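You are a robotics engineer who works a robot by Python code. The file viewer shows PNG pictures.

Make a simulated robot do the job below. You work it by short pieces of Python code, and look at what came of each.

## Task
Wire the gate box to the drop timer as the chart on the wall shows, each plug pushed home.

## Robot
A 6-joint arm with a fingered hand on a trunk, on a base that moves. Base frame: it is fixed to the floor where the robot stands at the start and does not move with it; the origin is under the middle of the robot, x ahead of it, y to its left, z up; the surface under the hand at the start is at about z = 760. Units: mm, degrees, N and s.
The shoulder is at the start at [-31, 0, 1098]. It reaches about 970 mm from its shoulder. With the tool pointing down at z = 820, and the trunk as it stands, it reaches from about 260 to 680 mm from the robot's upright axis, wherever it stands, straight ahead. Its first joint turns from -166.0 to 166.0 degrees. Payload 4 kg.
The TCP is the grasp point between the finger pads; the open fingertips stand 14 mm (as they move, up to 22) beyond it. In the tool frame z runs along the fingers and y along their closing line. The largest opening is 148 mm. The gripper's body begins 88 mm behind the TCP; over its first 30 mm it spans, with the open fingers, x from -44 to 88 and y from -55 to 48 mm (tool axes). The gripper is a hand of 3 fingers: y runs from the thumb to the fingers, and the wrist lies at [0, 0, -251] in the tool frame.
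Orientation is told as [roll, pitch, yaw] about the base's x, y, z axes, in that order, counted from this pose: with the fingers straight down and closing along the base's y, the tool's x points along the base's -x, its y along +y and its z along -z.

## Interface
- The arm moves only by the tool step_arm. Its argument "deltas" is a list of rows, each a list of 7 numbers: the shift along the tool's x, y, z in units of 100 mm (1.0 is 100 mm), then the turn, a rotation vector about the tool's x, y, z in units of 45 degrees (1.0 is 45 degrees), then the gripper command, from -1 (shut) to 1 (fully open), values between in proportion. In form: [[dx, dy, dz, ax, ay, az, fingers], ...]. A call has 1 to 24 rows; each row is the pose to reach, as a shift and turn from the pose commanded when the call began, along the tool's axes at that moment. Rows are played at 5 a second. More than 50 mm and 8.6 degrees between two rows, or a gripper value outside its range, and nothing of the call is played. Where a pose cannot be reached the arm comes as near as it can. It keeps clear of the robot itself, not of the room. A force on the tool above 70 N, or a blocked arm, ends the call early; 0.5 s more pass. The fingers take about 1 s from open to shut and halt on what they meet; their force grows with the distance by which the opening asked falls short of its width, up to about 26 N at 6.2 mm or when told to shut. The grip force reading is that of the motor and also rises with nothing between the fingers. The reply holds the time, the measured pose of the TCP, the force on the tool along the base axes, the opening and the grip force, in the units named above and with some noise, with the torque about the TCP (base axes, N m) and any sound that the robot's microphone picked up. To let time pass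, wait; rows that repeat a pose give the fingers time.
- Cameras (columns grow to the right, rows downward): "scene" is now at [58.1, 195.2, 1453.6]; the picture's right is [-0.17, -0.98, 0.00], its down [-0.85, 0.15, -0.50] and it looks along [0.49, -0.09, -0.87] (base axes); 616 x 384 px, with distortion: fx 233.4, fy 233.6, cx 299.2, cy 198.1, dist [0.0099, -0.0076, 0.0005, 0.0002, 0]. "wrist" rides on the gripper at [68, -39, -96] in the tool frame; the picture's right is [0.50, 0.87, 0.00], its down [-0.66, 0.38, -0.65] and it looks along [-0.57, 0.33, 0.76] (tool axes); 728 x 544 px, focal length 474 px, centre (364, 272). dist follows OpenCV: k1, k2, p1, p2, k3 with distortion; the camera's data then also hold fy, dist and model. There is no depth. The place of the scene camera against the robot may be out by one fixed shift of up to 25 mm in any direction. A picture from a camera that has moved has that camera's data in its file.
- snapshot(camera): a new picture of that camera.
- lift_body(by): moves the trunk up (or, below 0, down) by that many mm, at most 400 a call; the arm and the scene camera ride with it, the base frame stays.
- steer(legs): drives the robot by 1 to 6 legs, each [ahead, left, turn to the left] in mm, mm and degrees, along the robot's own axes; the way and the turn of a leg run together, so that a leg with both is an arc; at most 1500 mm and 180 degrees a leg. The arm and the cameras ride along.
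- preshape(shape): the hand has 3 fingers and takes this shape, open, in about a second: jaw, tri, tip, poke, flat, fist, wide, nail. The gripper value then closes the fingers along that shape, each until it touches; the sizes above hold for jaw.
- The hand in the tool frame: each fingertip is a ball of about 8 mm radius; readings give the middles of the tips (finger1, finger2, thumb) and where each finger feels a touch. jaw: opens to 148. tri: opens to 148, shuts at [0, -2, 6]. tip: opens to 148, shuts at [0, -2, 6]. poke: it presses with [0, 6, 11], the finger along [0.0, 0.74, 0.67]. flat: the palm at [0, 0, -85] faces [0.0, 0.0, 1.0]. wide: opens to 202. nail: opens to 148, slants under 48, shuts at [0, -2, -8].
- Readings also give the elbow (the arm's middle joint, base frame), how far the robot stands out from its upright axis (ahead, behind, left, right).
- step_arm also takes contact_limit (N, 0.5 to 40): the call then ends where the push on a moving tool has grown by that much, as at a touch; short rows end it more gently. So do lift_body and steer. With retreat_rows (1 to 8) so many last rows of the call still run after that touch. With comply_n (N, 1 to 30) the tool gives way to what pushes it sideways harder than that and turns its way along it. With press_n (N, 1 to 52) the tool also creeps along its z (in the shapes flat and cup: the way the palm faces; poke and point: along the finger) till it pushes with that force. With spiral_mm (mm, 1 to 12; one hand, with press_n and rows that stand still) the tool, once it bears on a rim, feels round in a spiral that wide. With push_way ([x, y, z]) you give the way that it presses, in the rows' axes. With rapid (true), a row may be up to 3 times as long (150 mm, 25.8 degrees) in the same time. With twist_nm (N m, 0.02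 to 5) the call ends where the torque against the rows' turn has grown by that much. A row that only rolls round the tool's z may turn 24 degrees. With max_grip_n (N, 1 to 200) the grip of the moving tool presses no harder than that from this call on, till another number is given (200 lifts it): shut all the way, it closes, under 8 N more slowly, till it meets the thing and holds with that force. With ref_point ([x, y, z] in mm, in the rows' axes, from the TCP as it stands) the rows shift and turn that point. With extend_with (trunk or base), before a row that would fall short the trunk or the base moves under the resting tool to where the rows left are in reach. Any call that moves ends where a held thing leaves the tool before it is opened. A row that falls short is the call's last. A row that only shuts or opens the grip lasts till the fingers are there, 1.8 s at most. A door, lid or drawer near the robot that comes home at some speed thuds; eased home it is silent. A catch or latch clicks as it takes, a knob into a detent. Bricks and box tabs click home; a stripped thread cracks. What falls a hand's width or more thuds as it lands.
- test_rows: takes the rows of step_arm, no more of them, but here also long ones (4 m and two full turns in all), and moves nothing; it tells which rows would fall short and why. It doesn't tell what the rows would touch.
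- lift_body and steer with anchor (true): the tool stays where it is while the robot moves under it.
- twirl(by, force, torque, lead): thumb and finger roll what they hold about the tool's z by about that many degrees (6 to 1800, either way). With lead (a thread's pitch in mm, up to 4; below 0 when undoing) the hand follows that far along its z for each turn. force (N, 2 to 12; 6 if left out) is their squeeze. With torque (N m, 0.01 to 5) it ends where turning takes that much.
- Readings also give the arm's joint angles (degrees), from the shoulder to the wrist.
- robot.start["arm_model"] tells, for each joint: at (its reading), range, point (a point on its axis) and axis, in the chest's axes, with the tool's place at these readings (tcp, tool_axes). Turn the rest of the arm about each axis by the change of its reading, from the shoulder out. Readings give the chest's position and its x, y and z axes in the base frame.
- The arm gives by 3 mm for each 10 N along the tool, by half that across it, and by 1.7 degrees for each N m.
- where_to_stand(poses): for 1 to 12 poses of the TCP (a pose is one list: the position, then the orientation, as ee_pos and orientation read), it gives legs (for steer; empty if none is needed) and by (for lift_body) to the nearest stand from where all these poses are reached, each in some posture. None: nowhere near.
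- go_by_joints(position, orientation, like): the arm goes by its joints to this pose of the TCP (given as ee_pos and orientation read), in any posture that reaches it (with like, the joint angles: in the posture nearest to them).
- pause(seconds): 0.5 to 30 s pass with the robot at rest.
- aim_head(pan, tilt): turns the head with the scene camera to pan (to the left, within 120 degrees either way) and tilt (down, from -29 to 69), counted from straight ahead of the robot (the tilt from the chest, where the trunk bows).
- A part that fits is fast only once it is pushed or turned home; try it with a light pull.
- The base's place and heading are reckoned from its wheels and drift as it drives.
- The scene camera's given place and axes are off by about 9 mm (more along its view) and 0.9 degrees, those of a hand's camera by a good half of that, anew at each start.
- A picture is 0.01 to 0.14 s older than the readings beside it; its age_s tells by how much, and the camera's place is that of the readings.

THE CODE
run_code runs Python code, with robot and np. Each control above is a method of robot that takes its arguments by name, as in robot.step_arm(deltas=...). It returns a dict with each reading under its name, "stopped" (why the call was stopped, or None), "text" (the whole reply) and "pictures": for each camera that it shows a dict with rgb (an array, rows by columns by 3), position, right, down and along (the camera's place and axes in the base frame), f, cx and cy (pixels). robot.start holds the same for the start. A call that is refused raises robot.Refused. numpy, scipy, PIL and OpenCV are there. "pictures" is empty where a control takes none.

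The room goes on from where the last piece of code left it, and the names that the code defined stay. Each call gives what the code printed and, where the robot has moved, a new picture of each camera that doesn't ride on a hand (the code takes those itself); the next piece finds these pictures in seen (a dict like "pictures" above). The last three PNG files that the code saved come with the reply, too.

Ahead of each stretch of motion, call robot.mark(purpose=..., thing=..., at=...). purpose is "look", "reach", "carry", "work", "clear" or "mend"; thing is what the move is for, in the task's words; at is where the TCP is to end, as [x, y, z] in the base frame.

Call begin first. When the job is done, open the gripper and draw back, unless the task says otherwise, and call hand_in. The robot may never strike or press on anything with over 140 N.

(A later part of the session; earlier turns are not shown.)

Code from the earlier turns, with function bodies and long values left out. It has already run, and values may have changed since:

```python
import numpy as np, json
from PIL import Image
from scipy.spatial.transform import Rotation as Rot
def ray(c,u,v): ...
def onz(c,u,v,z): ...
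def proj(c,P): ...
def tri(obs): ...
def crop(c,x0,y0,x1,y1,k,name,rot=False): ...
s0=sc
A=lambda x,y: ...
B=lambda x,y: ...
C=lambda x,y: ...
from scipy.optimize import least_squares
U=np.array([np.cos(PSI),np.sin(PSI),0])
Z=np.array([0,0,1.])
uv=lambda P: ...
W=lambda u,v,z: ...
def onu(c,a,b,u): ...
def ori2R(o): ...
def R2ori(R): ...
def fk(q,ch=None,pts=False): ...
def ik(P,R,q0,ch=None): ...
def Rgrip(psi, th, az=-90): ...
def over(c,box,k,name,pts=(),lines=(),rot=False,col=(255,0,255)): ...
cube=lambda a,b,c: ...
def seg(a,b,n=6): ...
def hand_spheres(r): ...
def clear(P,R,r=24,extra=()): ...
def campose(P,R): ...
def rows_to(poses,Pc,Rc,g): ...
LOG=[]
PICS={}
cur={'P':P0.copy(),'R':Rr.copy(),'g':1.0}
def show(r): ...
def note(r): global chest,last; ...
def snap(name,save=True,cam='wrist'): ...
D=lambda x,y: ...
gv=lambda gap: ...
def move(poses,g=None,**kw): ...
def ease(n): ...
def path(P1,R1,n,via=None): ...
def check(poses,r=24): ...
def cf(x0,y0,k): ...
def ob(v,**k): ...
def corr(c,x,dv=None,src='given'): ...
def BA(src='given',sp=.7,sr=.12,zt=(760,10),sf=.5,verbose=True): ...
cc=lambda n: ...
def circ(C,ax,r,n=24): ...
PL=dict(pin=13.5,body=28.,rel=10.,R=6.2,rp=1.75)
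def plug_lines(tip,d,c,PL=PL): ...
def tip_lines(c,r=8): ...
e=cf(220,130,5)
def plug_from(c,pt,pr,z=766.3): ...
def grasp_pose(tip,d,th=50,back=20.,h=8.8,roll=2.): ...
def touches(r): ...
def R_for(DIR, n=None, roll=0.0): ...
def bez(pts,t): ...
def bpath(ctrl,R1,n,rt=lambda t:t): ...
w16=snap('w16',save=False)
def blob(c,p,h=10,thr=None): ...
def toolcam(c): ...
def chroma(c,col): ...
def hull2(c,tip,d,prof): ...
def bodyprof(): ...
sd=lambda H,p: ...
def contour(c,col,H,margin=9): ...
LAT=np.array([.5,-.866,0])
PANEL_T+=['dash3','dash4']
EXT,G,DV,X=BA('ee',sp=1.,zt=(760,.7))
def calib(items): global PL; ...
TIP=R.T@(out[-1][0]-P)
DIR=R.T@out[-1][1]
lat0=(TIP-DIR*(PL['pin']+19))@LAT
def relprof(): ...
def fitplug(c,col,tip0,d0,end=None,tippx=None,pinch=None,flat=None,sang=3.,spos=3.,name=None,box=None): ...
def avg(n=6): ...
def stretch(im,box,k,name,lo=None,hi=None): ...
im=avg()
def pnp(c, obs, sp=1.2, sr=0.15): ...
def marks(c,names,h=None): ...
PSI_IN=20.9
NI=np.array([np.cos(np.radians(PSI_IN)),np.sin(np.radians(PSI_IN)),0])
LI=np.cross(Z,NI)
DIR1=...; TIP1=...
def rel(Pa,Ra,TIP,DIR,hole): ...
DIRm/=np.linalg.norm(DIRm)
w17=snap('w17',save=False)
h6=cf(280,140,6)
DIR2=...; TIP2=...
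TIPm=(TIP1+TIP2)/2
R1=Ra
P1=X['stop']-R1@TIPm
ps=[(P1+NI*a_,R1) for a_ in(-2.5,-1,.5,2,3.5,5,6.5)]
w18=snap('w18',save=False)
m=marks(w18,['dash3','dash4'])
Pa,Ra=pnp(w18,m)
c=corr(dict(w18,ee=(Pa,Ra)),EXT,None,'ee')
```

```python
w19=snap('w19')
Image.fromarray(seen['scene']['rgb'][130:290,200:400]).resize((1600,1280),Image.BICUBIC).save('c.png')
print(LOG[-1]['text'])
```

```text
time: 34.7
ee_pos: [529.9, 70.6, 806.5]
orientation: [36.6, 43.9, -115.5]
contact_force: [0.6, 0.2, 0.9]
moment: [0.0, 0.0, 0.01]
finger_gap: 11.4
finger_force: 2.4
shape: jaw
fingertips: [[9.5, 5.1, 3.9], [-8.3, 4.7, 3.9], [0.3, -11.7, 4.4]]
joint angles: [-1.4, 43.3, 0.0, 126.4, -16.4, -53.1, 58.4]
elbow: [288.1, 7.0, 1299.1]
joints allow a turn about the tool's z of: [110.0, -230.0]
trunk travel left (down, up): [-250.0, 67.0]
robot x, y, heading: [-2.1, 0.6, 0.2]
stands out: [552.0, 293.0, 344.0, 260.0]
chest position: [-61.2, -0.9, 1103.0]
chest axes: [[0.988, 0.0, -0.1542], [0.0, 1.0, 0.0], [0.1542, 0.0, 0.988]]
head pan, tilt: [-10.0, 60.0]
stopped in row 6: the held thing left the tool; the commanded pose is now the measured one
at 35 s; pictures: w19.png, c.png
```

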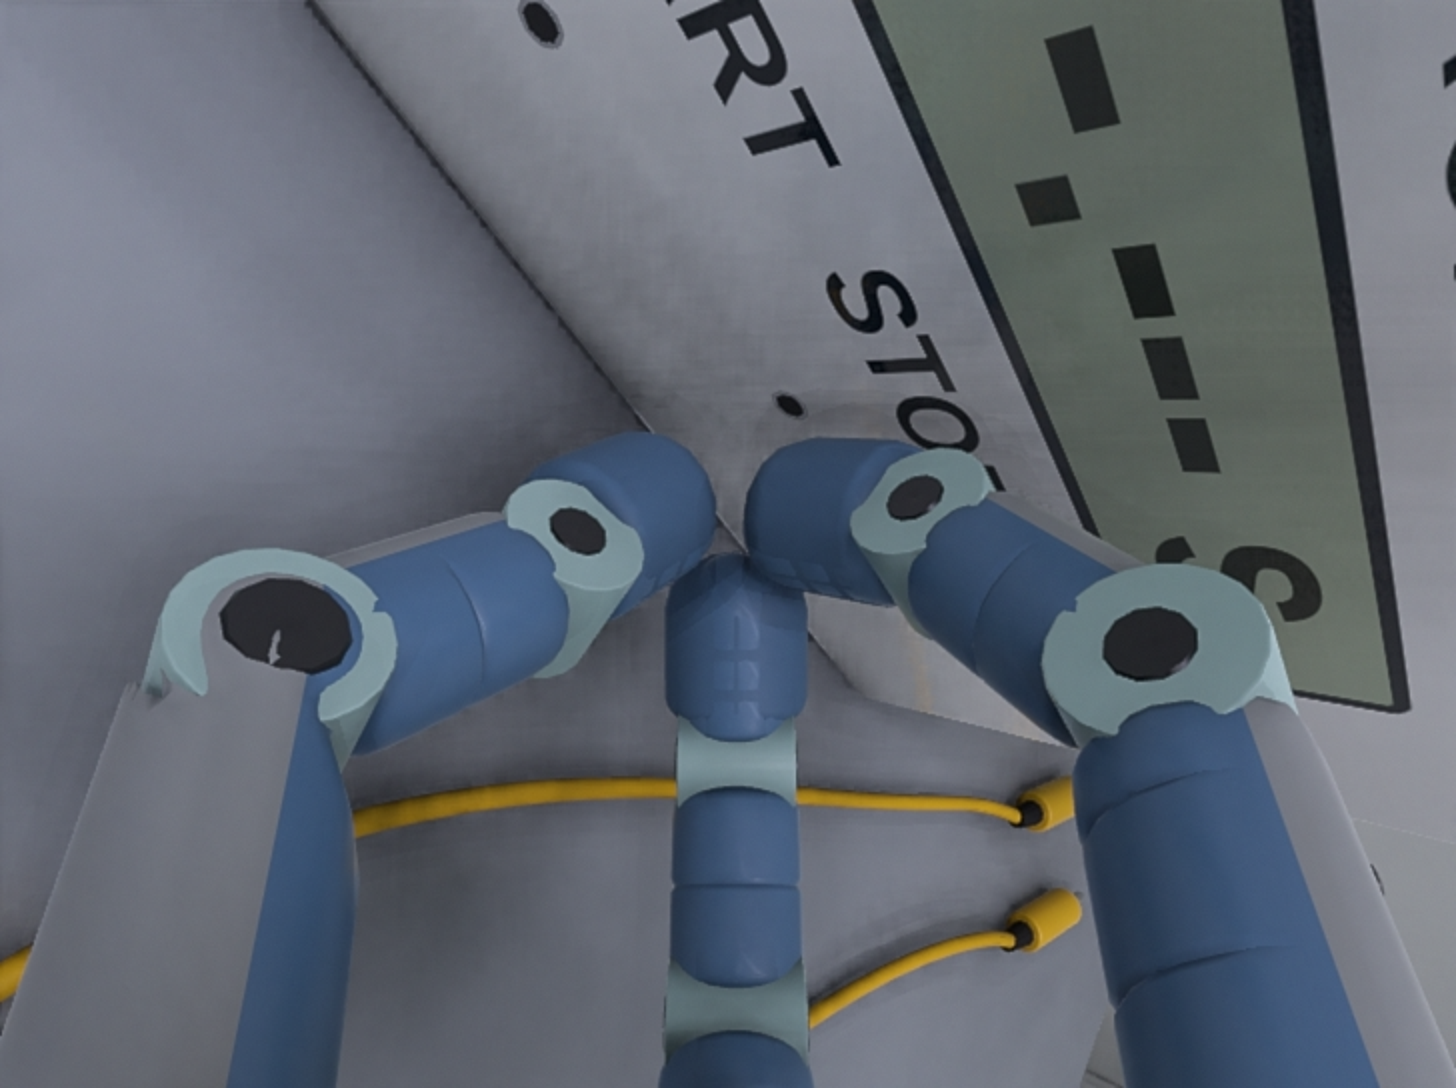

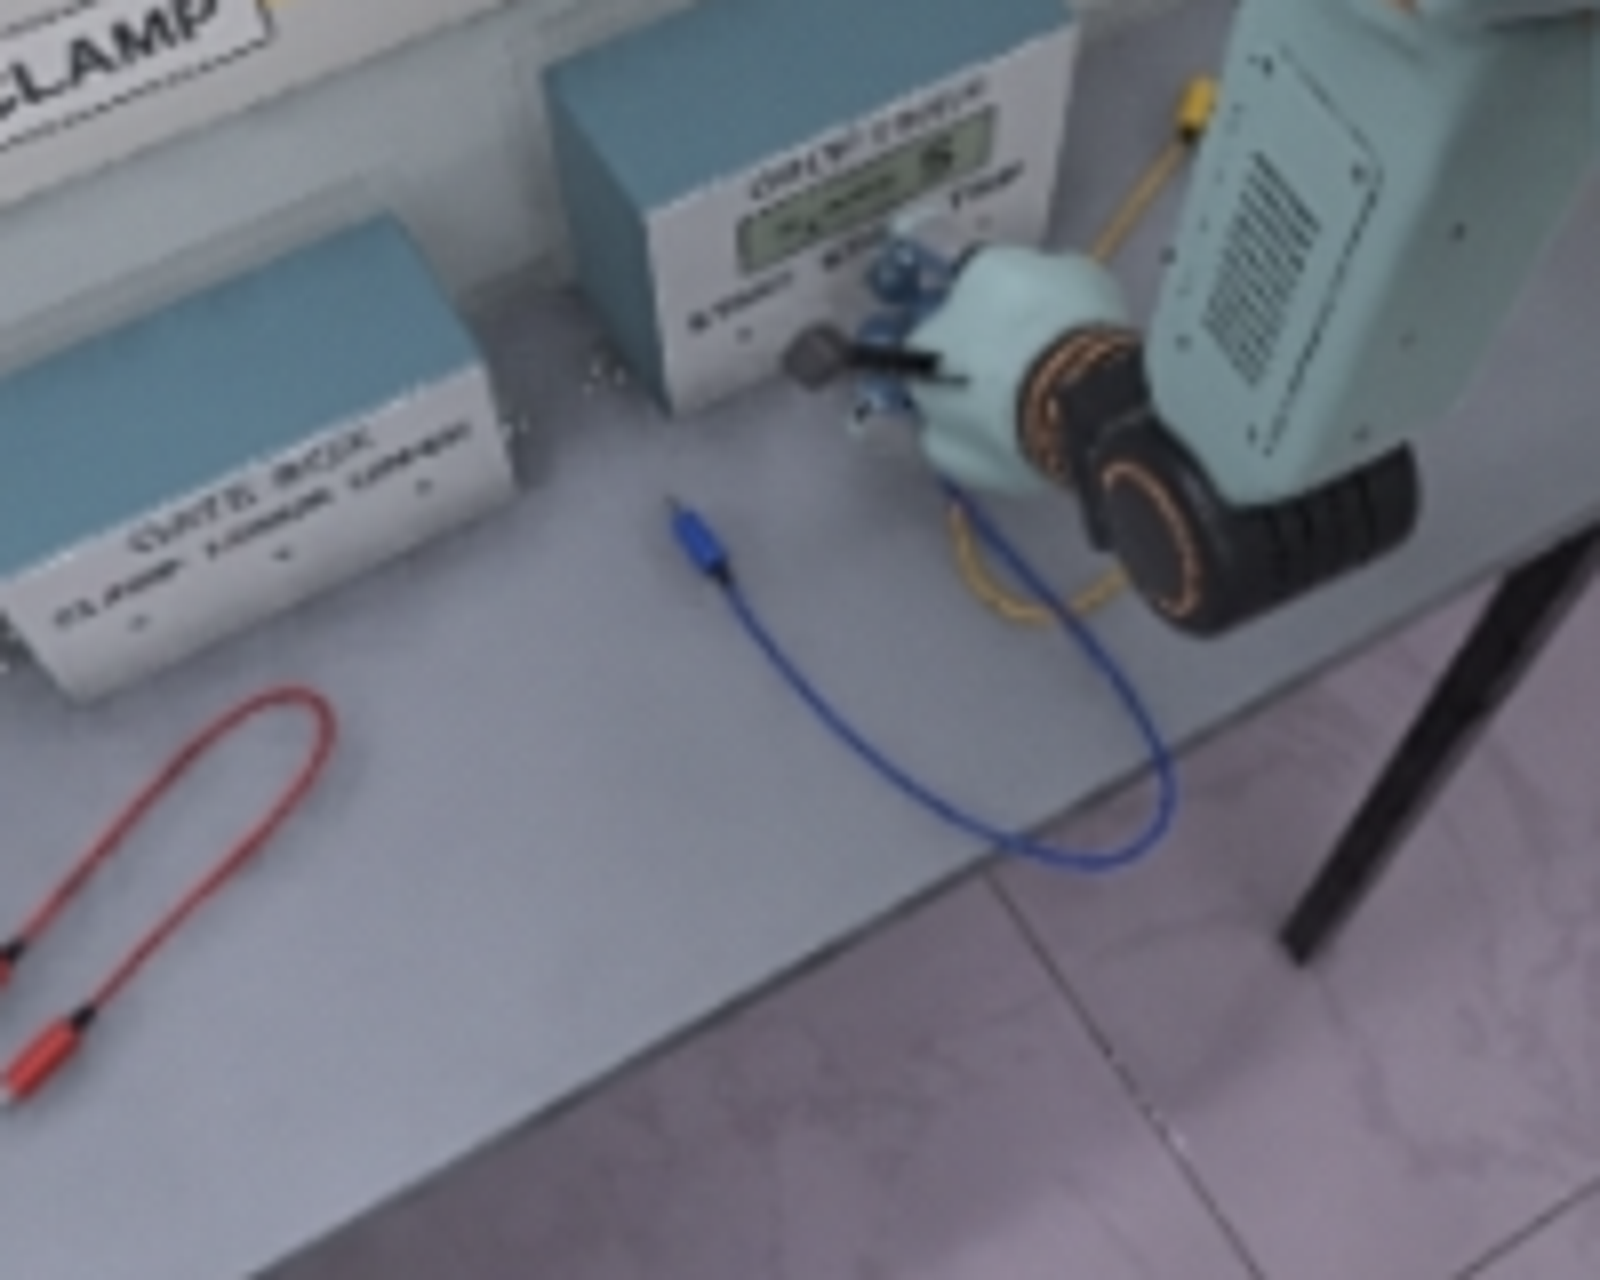

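```python
sc=seen['scene'];g7=cf(170,130,7)
SO=dict(start=g7(861,294),stop=g7(969,244),trip=g7(1070,196),upper=g7(581,427),lower=g7(458,485),clamp=g7(332,545),tTL=g7(778,186),gTR=g7(632,319),gTL=g7(200,513),tBL=g7(799,362),gBR=g7(661,433),gBL=g7(279,613),bNr=B(925,930),bFr=B(893,848))
def scor(c,x):
    Rc=Rot.from_matrix(np.c_[c['right'],c['down'],c['along']]).as_matrix()@Rot.from_rotvec(np.radians(x[3:])).as_matrix()
    return dict(c,position=np.array(c['position'])+x[:3],right=Rc[:,0],down=Rc[:,1],along=Rc[:,2])
r=least_squares(lambda x:np.concatenate([(proj(scor(s0,x),X[k])-p)/.4 for k,p in SO.items()]+[x[:3]/15,x[3:]/1.]),np.zeros(6));SX=r.x;print(SX,np.abs(r.fun[:-6]).max()*.4)
S=lambda:scor(seen['scene'],SX)
g8=cf(200,130,8)
for n,p in dict(Ftip=(668,497),Frel=(727,582),c1=(945,485),c2=(1000,545),c3=(1075,620),apex=(1130,855),edge=(1010,850),blue=(905,415)).items(): print(n,uv(onz(S(),*g8(*p),765)))
for n,p in dict(y1=(1438,342),y2=(1520,365),y1b=(1425,382),y2b=(1507,400),rN=(283,1297),rF=(210,1230)).items(): print(n,uv(onz(scor(s0,SX),*B(*p),766)))
c=cc('w19');print([uv(onz(c,*D(*p),766)) for p in((640,440),(530,480),(660,580),(540,680),(350,750),(250,550))])
```

```text
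[  0.92  -1.75 -20.52   0.54  -0.53  -0.2 ] 0.7466966553488987
Ftip [515.86  -3.39 765.  ]
Frel [467.18  -4.54 765.  ]
c1 [ 461.05 -107.17  765.  ]
c2 [ 424.54 -110.76  765.  ]
c3 [ 379.56 -117.24  765.  ]
apex [286.06 -77.28 765.  ]
edge [310.82 -39.4  765.  ]
blue [ 500.13 -111.78  765.  ]
y1 [ 581.92 -329.97  766.  ]
y2 [ 549.9  -354.53  766.  ]
y1b [ 564.43 -309.27  766.  ]
y2b [ 535.49 -335.59  766.  ]
rN [421.97 301.94 766.  ]
rF [459.17 316.79 766.  ]
[array([ 544.65, -123.62,  766.  ]), array([ 525.15, -111.74,  766.  ]), array([ 529.95, -143.59,  766.  ]), array([ 502.97, -134.29,  766.  ]), array([ 478.99, -114.69,  766.  ]), array([491.76, -86.99, 766.  ])]
at 35 s; pictures: none, as the robot has not moved
```

```python
cur.update(P=Pa,R=Ra)
Pg,Rg=grasp_pose(W(540,-108,766),Rot.from_euler('z',3,degrees=True).apply(U),th=60,back=19.,roll=1.5)
robot.mark(purpose='mend',thing='blue lead, dropped plug',at=[float(x) for x in Pg])
ps=path(Pg+Z*16,Rg,4);check(ps,22)
r=move(ps,g=gv(30),max_grip_n=3.5)
w20=snap('w20')
```

```text
clear {'gate': 123, 'timer': 7, 'wall': 99, 'ring': 372, 'post': 444, 'table': 12} step [6.9 2.4] q min [ -0.81  44.43   0.   126.46 -25.72 -64.11  58.95] max [  1.78  48.58   0.   126.99 -18.25 -55.46  59.8 ]
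t 36.1 stop None | uvz [ 504.63 -109.62  795.3 ] ori [39.3, 49.6, -108.3] F [0.11 0.28 1.2 ] M [-0.    0.02  0.03] gap 29.4 ff 0.0
   tips [[20.2, 12.5, 6.3], [-20.0, 12.0, 6.3], [0.3, -22.9, 5.1]] q [1.8, 48.4, 0.0, 127.4, -25.5, -64.1, 59.6] chest [-61.2, -0.8, 1103.0]
   >> joints allow a turn about the tool's z of: [110.0, -230.0]
at 36 s; pictures: scene, w20.png
```

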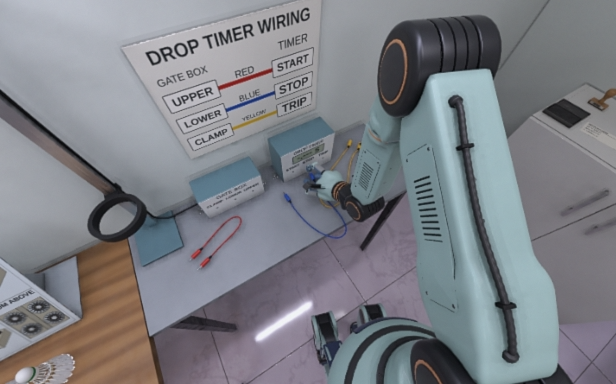

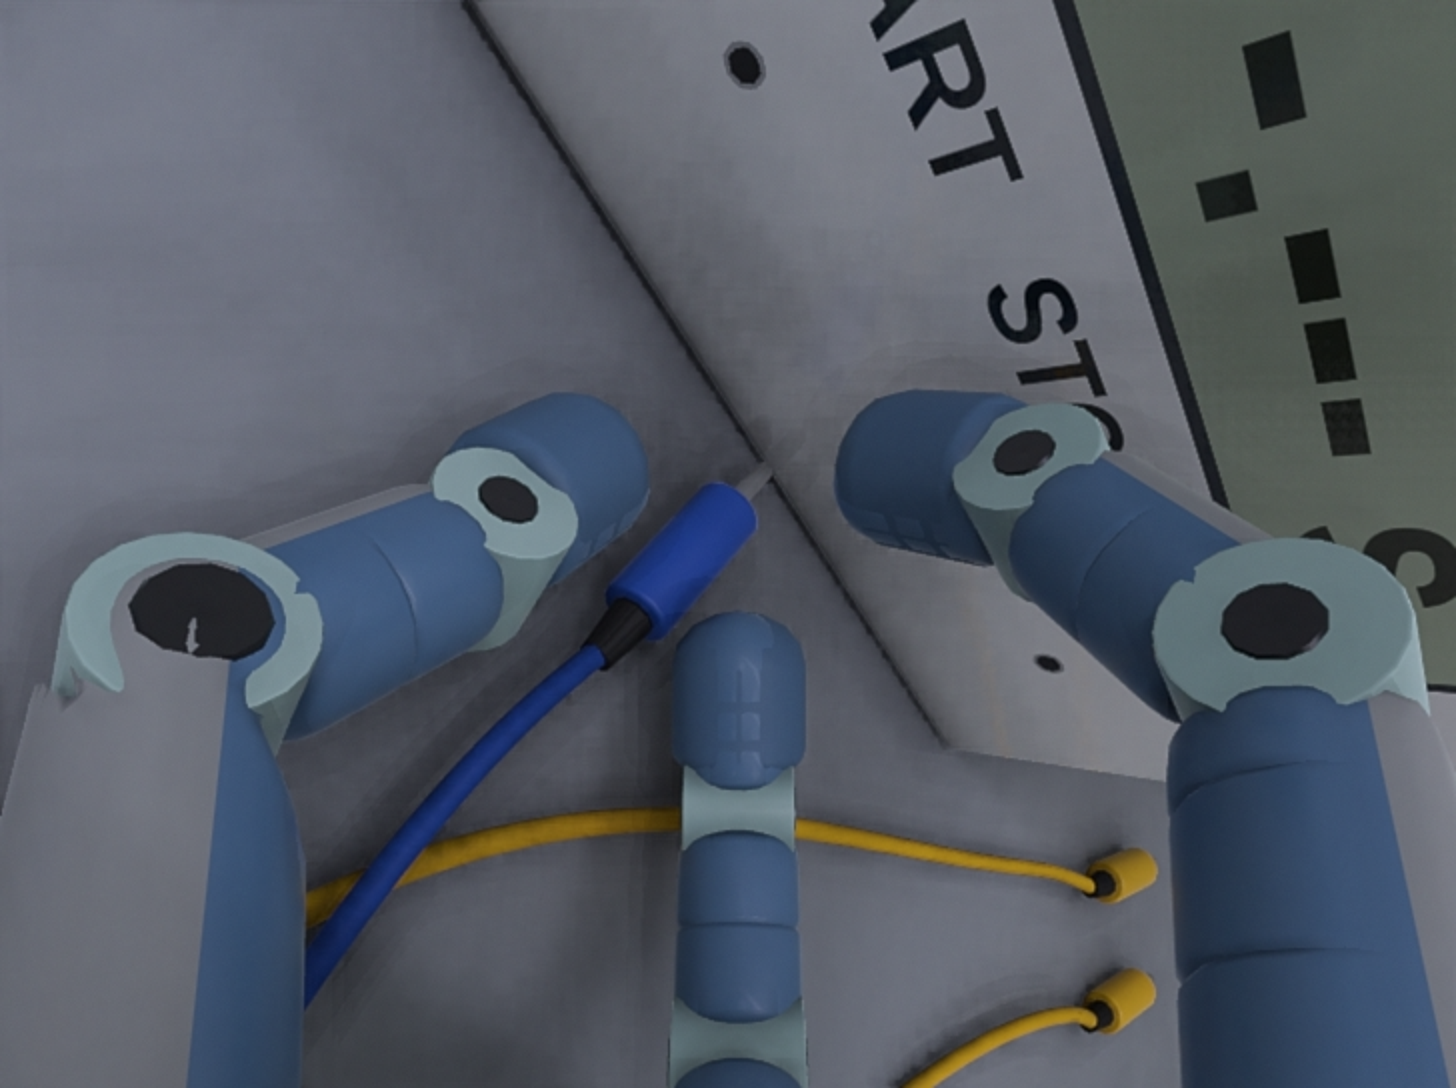

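```python
m=marks(w20,['start','dash1','dot','dash2','dash3','dash4']);m['trip']=blob(w20,D(1048,663),10);print(m)
ob('w20',**m);m17=marks(w17,['dash3','dash4','dash2']);m17['stop']=blob(w17,h6(745,300),11);ob('w17',**m17)
m=marks(w19,['dash1','dot','dash2','dash3','dash4']);m['stop']=blob(w19,D(790,405),10);ob('w19',**m)
EXT,G,DV,X=BA('ee',sp=1.,zt=(760,.5))
def actual(n):
    P,R=PICS[n]['ee'];dv=DV[n];Rn=Rot.from_rotvec(np.radians(dv[3:])).as_matrix()@R
    k=cc(n);t=toolcam(PICS[n]);return k['position']-Rn@t['position'],Rn
c=cc('w20');t0,d0=plug_from(c,D(776,462),D(596,655))
tipN,d=fitplug(c,'blue',t0,d0,end=D(596,655),flat=766.1,name='a.png');print(uv(tipN),np.degrees(np.arctan2(d[1],d[0])))
```

```text
{'start': array([371.82,  32.37]), 'dash1': array([636.82,  39.87]), 'dot': array([613.05,  97.66]), 'dash2': array([656.  , 132.87]), 'dash3': array([664.71, 174.98]), 'dash4': array([672.6 , 213.23]), 'trip': array([523.74, 331.33])}
ee cost 24.1 ext [-1.93 -8.44  1.56  0.06 -0.27 -0.24  0.07] +- [0.75 0.67 0.97 0.16 0.13 0.2  0.38] 
 table,psi,ut,ug [760.15  20.96 551.85 552.65] +- [0.49 0.28 0.63 0.72]
  {'w0': [-0.34, -0.11, -0.35, 0.09, -0.0, -0.11], 'w1': [0.33, 0.51, 0.47, 0.07, 0.01, 0.02], 'w16': [-0.4, -0.47, -0.08, -0.04, 0.01, 0.02], 'w17': [0.04, -0.3, -1.02, -0.0, 0.02, 0.0], 'w19': [-0.11, 0.1, 1.18, -0.03, -0.04, 0.01], 'w2': [0.07, 0.14, -0.21, 0.01, -0.01, 0.04], 'w20': [0.43, 0.1, -0.63, -0.03, 0.02, 0.05], 'w4': [-0.02, 0.02, 0.07, -0.01, 0.01, -0.03]}
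  {'bFr': [471.5, 28.4, 766.4], 'bFt': [463.1, -21.7, 765.7], 'bNr': [432.7, 34.5, 766.1], 'bNt': [424.6, -15.7, 765.7], 'clamp': [552.8, 207.4, 796.1], 'dBL': [551.8, -63.6, 835.5], 'dBR': [551.7, -181.4, 835.5], 'dTL': [551.9, -63.5, 868.5], 'dTR': [551.8, -181.3, 868.5], 'dash1': [551.7, -84.9, 852.2], 'dash2': [551.8, -106.7, 852.1], 'dash3': [551.7, -118.3, 852.1], 'dash4': [551.8, -130.2, 852.1], 'dot': [551.8, -96.0, 845.6], 'gBL': [552.8, 244.6, 760.8], 'gBR': [552.8, 49.2, 762.1], 'gTL': [552.8, 244.7, 853.6], 'gTR': [552.7, 49.3, 853.6], 'lower': [552.7, 147.0, 796.1], 'screw': [595.8, -9.7, 762.8], 'start': [551.7, -62.6, 796.2], 'stop': [551.8, -122.9, 796.2], 'tBL': [551.8, -24.3, 761.6], 'tTL': [552.0, -24.2, 895.0], 'trip': [551.7, -183.1, 796.2], 'upper': [552.7, 87.1, 796.2]}
  worst [(('w0', 'gTR'), [-0.1, -1.8]), (('w0', 'tTL'), [0.5, -0.7]), (('w1', 'dTR'), [0.1, 0.7]), (('w1', 'dash1'), [0.5, -0.4])]
plug [ 547.6  -123.97  766.3 ] heading 11.7 len 52.0
fit n 229 rms 0.23 mean -0.18 dx [-1.27 -0.08 -0.2  -0.92 -0.14]
[ 545.97 -123.    766.09] 12.643434815373356
at 36 s; pictures: a.png
```

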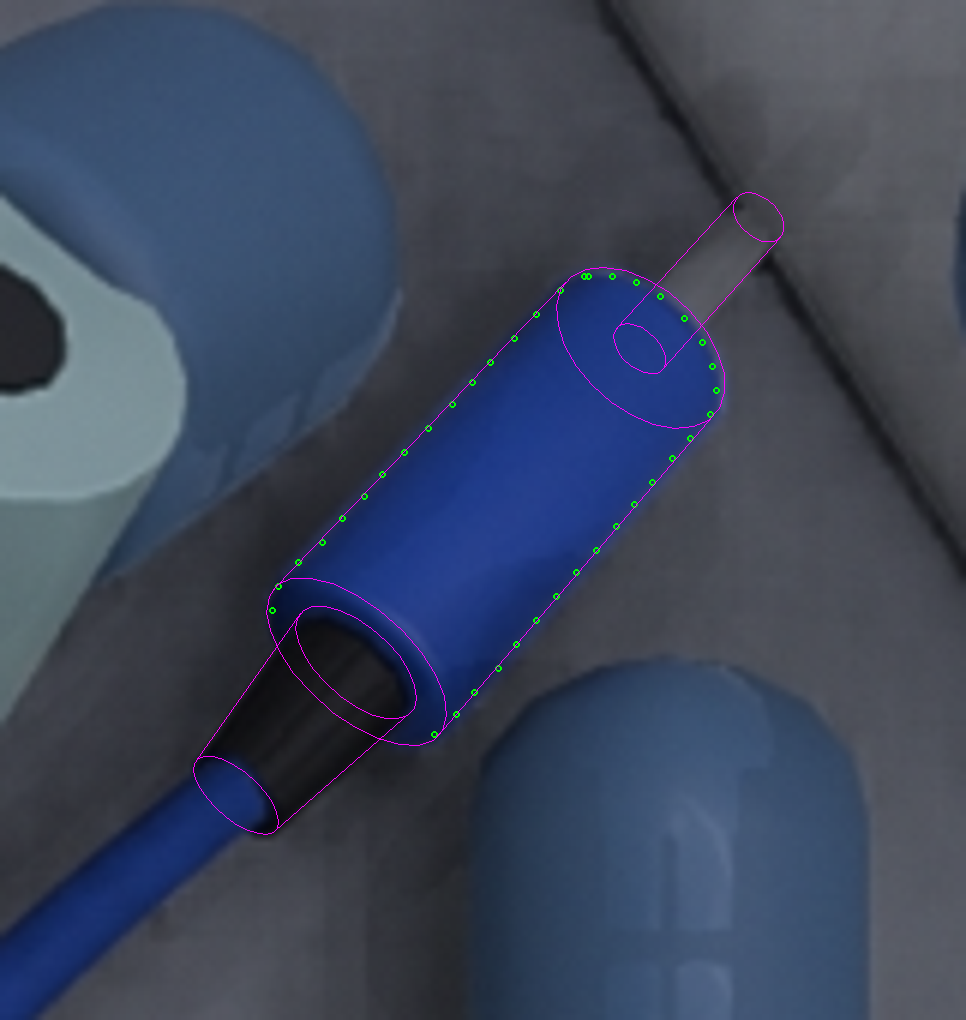

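```python
def setdown(Pg,Rg,gap=16.5,n=3,h=9):
    P1=Pg+Z*h
    r=move(path(P1,Rg,n),g=gv(gap)) if n else None
    ps=[(Pg+Z*dz,Rg) for dz in(6,3.5,2,1,0,-1,-2,-3)]
    r=move(ps,g=gv(gap),contact_limit=2.5);cur['R']=Rg;return r
Pa,Ra=actual('w20');cur.update(P=Pa,R=Ra)
Pg,Rg=grasp_pose(tipN,d,th=60,back=16.5,roll=1.5);print(uv(Pg))
robot.mark(purpose='mend',thing='blue lead, dropped plug',at=[float(x) for x in Pg])
r=setdown(Pg,Rg,n=4,h=10)
w21=snap('w21',save=False);m=marks(w21,['start','dash2','dash3']);Pa,Ra=pnp(w21,m);print(uv(Pa))
c=corr(dict(w21,ee=(Pa,Ra)),EXT,None,'ee')
over(c,(220,130,520,400),5,'a.png',[],tip_lines(c)+plug_lines(tipN,d,c))
```

```text
[ 515.4  -118.78  778.94]
t 37.4 stop None | uvz [ 516.4  -119.71  790.1 ] ori [39.1, 49.8, -119.1] F [0.35 0.08 0.4 ] M [-0.02  0.01 -0.02] gap 16.2 ff 0.0
   tips [[14.3, 7.4, 6.2], [-14.4, 8.1, 4.8], [-0.5, -16.0, 4.8]] q [-3.3, 49.3, 0.0, 126.8, -10.0, -64.6, 60.3] chest [-61.2, -1.0, 1103.0]
   >> joints allow a turn about the tool's z of: [110.0, -230.0]
t 39.5 stop stopped in row 8: the force on the tool changed by as much as was asked; the commanded pose now lies on the row's line, as far along as the tool got | uvz [ 517.31 -118.45  779.1 ] ori [39.2, 49.6, -119.1] F [-0.11 -0.28  1.9 ] M [-0.04  0.05 -0.01] gap 16.6 ff 0.1
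   tips [[14.3, 7.4, 6.2], [-13.1, 9.4, 6.5], [-0.5, -16.0, 4.8]] q [-3.3, 51.1, 0.0, 125.9, -9.9, -65.5, 60.0] chest [-61.4, -0.9, 1102.9]
   >> joints allow a turn about the tool's z of: [110.0, -230.0]
   >> stopped in row 8: the force on the tool changed by as much as was asked; the commanded pose now lies on the row's line, as far along as the tool got
Traceback (most recent call last):
  File "code41", line 11, in <module>
    w21=snap('w21',save=False);m=marks(w21,['start','dash2','dash3']);Pa,Ra=pnp(w21,m);print(uv(Pa))
                                                                            ~~~^^^^^^^
  File "code35", line 8, in pnp
    r=least_squares(f,np.zeros(6));print('pnp dx',r.x,'res px',np.abs(r.fun[:-6]).max().round(2)*.4);return un(r.x)
                                                               ~~~~~~~~~~~~~~~~~~~~~~^^
ValueError: zero-size array to reduction operation maximum which has no identity
at 40 s; pictures: scene
```

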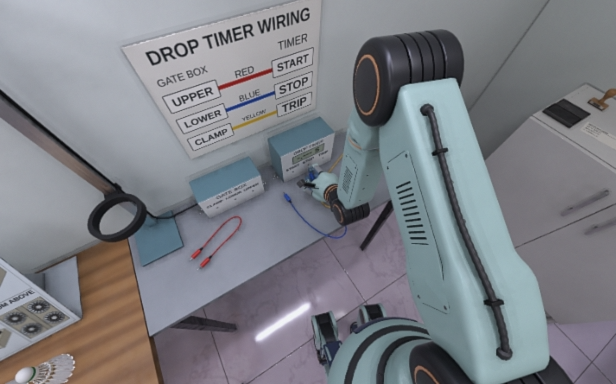

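```python
c=corr(w21,EXT,None,'ee')
over(c,(0,0,728,544),2,'b.png',[X[k] for k in PANEL_T],tip_lines(c)+plug_lines(tipN,d,c))
over(c,(220,130,520,400),5,'a.png',[],tip_lines(c))
```

```text
at 40 s; pictures: b.png, a.png
```

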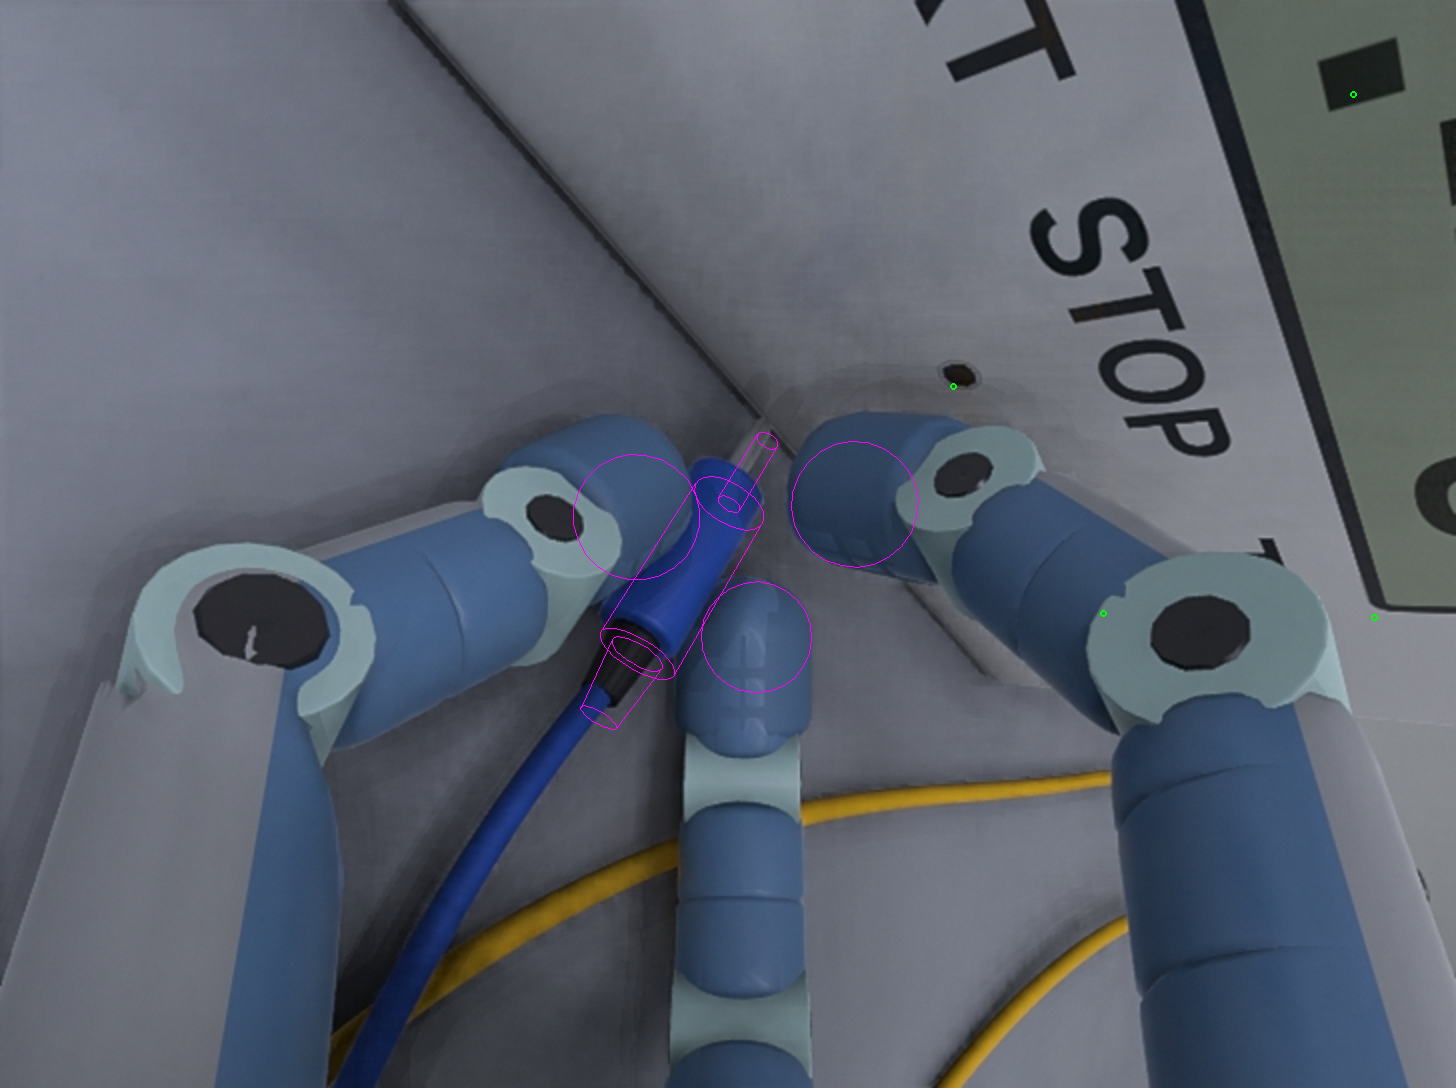

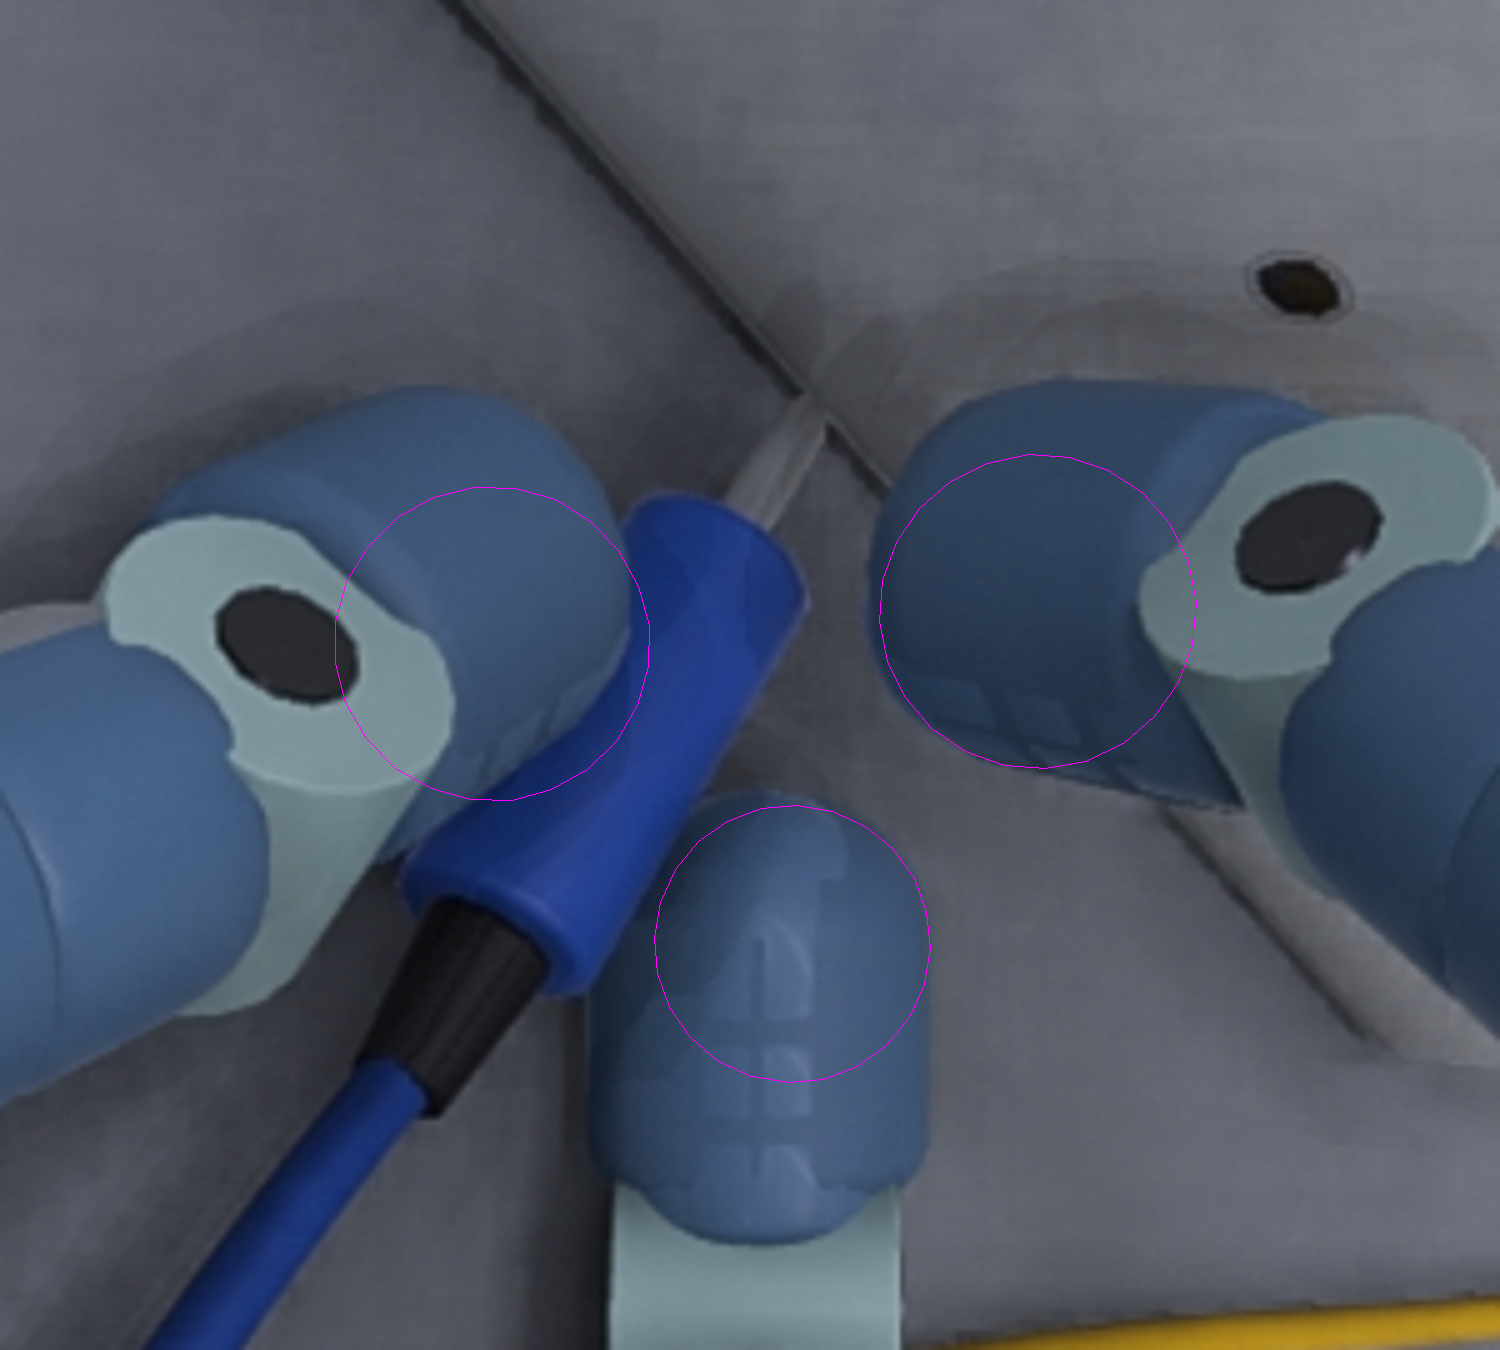

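```python
P=cur['P'].copy()
r=move([(P-Z*dz,Rg) for dz in(.8,1.2,1.2)],g=gv(11),max_grip_n=3.5)
w22=snap('w22',save=False)
m=dict(dot=blob(w22,D(1362,73),30),stop=blob(w22,D(959,374),11));Pa,Ra=pnp(w22,m);print(uv(Pa))
c=corr(dict(w22,ee=(Pa,Ra)),EXT,None,'ee')
over(c,(220,130,520,400),5,'a.png',[],tip_lines(c));print([uv(Pa+Ra@t) for t in c['tips']])
```

```text
t 40.5 stop None | uvz [ 515.92 -118.99  778.6 ] ori [39.2, 49.6, -119.1] F [0.57 0.64 0.8 ] M [-0.03  0.03  0.01] gap 12.3 ff 3.7
   tips [[7.6, 3.8, 4.0], [-9.8, 8.1, 5.0], [-0.4, -14.2, 5.7]] q [-3.3, 51.3, 0.0, 125.8, -10.0, -65.6, 60.0] chest [-61.2, -0.9, 1102.9]
   >> touch: [-, [-8.6, 2.0, 6.1], [-3.6, -9.3, 5.9]]
   >> joints allow a turn about the tool's z of: [110.0, -230.0]
pnp dx [-0.29 -0.27 -1.03  0.09 -0.    0.02] res px 0.148
[ 515.56 -119.14  777.57]
[array([ 523.25, -119.84,  782.91]), array([ 516.02, -131.05,  770.9 ]), array([ 518.44, -107.07,  768.61])]
at 41 s; pictures: scene, a.png
```

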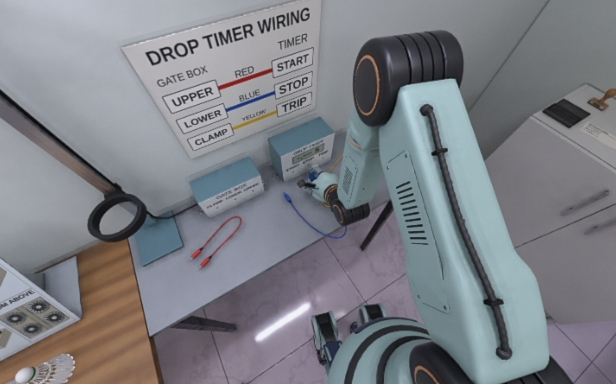

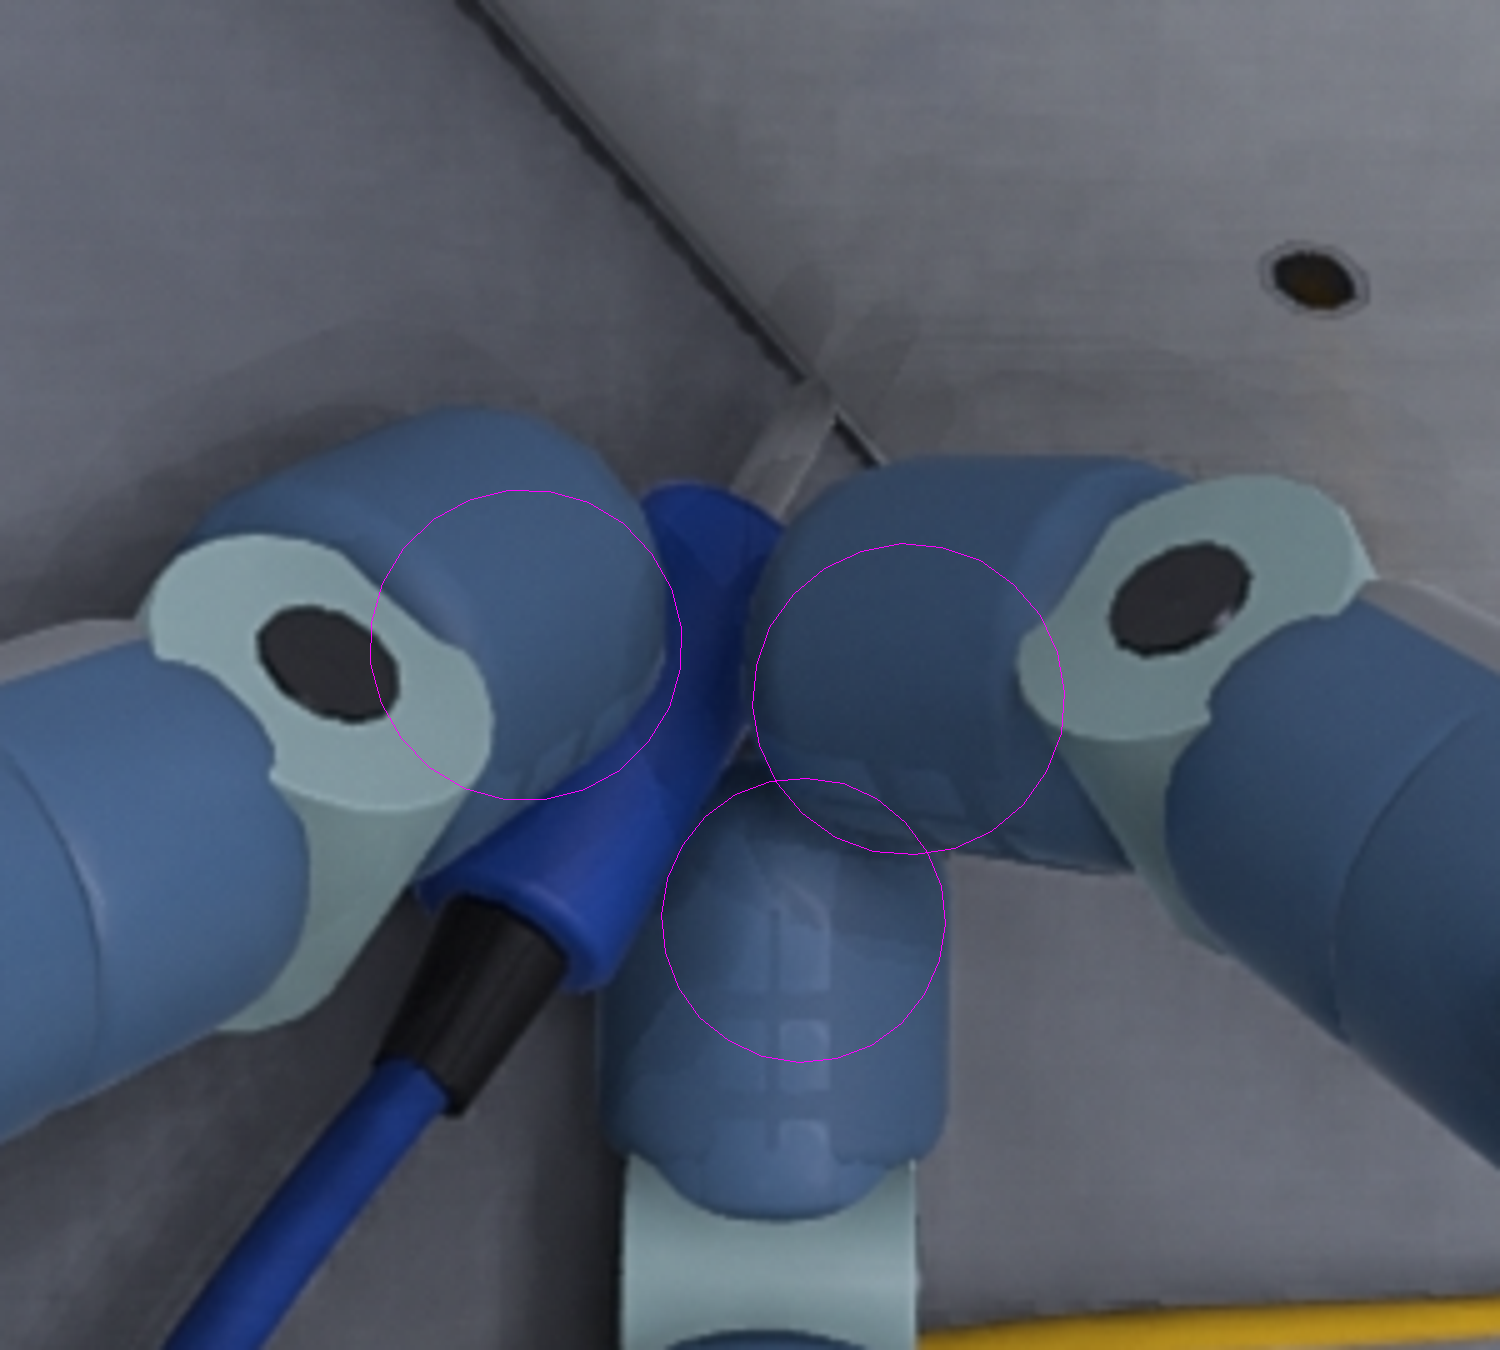

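```python
t22,d22=fitplug(c,'blue',tipN,d,end=e(415,1088),tippx=e(828,388),flat=766.2,name='b.png');print(uv(t22),np.degrees(np.arctan2(d22[1],d22[0])))
TIP=Ra.T@(t22-Pa);DIR=Ra.T@d22;lat0=(TIP-DIR*(PL['pin']+19))@LAT;print(TIP,DIR,lat0)
cur.update(P=Pa,R=Ra)
PSI_IN=20.95;NI=np.array([np.cos(np.radians(PSI_IN)),np.sin(np.radians(PSI_IN)),0]);LI=np.cross(Z,NI)
R1=R_for(DIR);P1=X['stop']-NI*6-R1@TIP
robot.mark(purpose='carry',thing='blue plug to STOP',at=[float(x) for x in P1])
ps=path(P1,R1,7,via=cur['P']+Z*15-NI*2);check(ps,14)
r=move(ps)
w23=snap('w23',save=False);m=marks(w23,['dash3','dash4','dash2','stop']);Pa,Ra=pnp(w23,m);rel(Pa,Ra,TIP,DIR,'stop')
c=corr(dict(w23,ee=(Pa,Ra)),EXT,None,'ee')
stretch(w23['rgb'].astype(float),(350,160,440,250),12,'a.png',30,150)
over(c,(280,150,460,370),6,'c.png',[X['stop']],plug_lines(Pa+Ra@TIP,Ra@DIR,c))
```

```text
fit n 125 rms 0.5 mean 0.13 dx [ 0.25  1.57  0.1  -1.5  -0.29]
[ 546.88 -120.77  766.21] 14.168907759780385
[ 6.21  0.84 32.76] [0.44 0.23 0.86] 1.775300542676624
clear {'gate': 115, 'timer': 15, 'wall': 107, 'ring': 371, 'post': 439, 'table': 1} step [5.5 1.3] q min [ -3.04  46.38   0.   125.99 -19.6  -65.42  58.4 ] max [  0.53  50.88   0.   127.27 -10.71 -62.29  59.81]
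t 42.4 stop None | uvz [ 515.64 -123.92  807.9 ] ori [41.6, 48.2, -110.7] F [-0.01 -0.32 -0.4 ] M [ 0.01 -0.01  0.02] gap 12.2 ff 3.6
   tips [[7.6, 3.8, 4.0], [-9.8, 8.1, 5.0], [-0.4, -14.2, 5.7]] q [0.5, 46.5, 0.0, 127.5, -19.3, -62.8, 58.4] chest [-61.2, -0.9, 1102.9]
   >> touch: [-, [-9.3, 0.9, 6.2], [-3.8, -9.3, 5.9]]
   >> joints allow a turn about the tool's z of: [110.0, -230.0]
pnp dx [-1.04 -0.8  -0.36  0.04 -0.01 -0.01] res px 0.072
tip-hole (along,left,up) [-6.06  0.16 -0.01] yaw -0.2 pitch 0.2
at 42 s; pictures: scene, b.png, a.png, c.png
```

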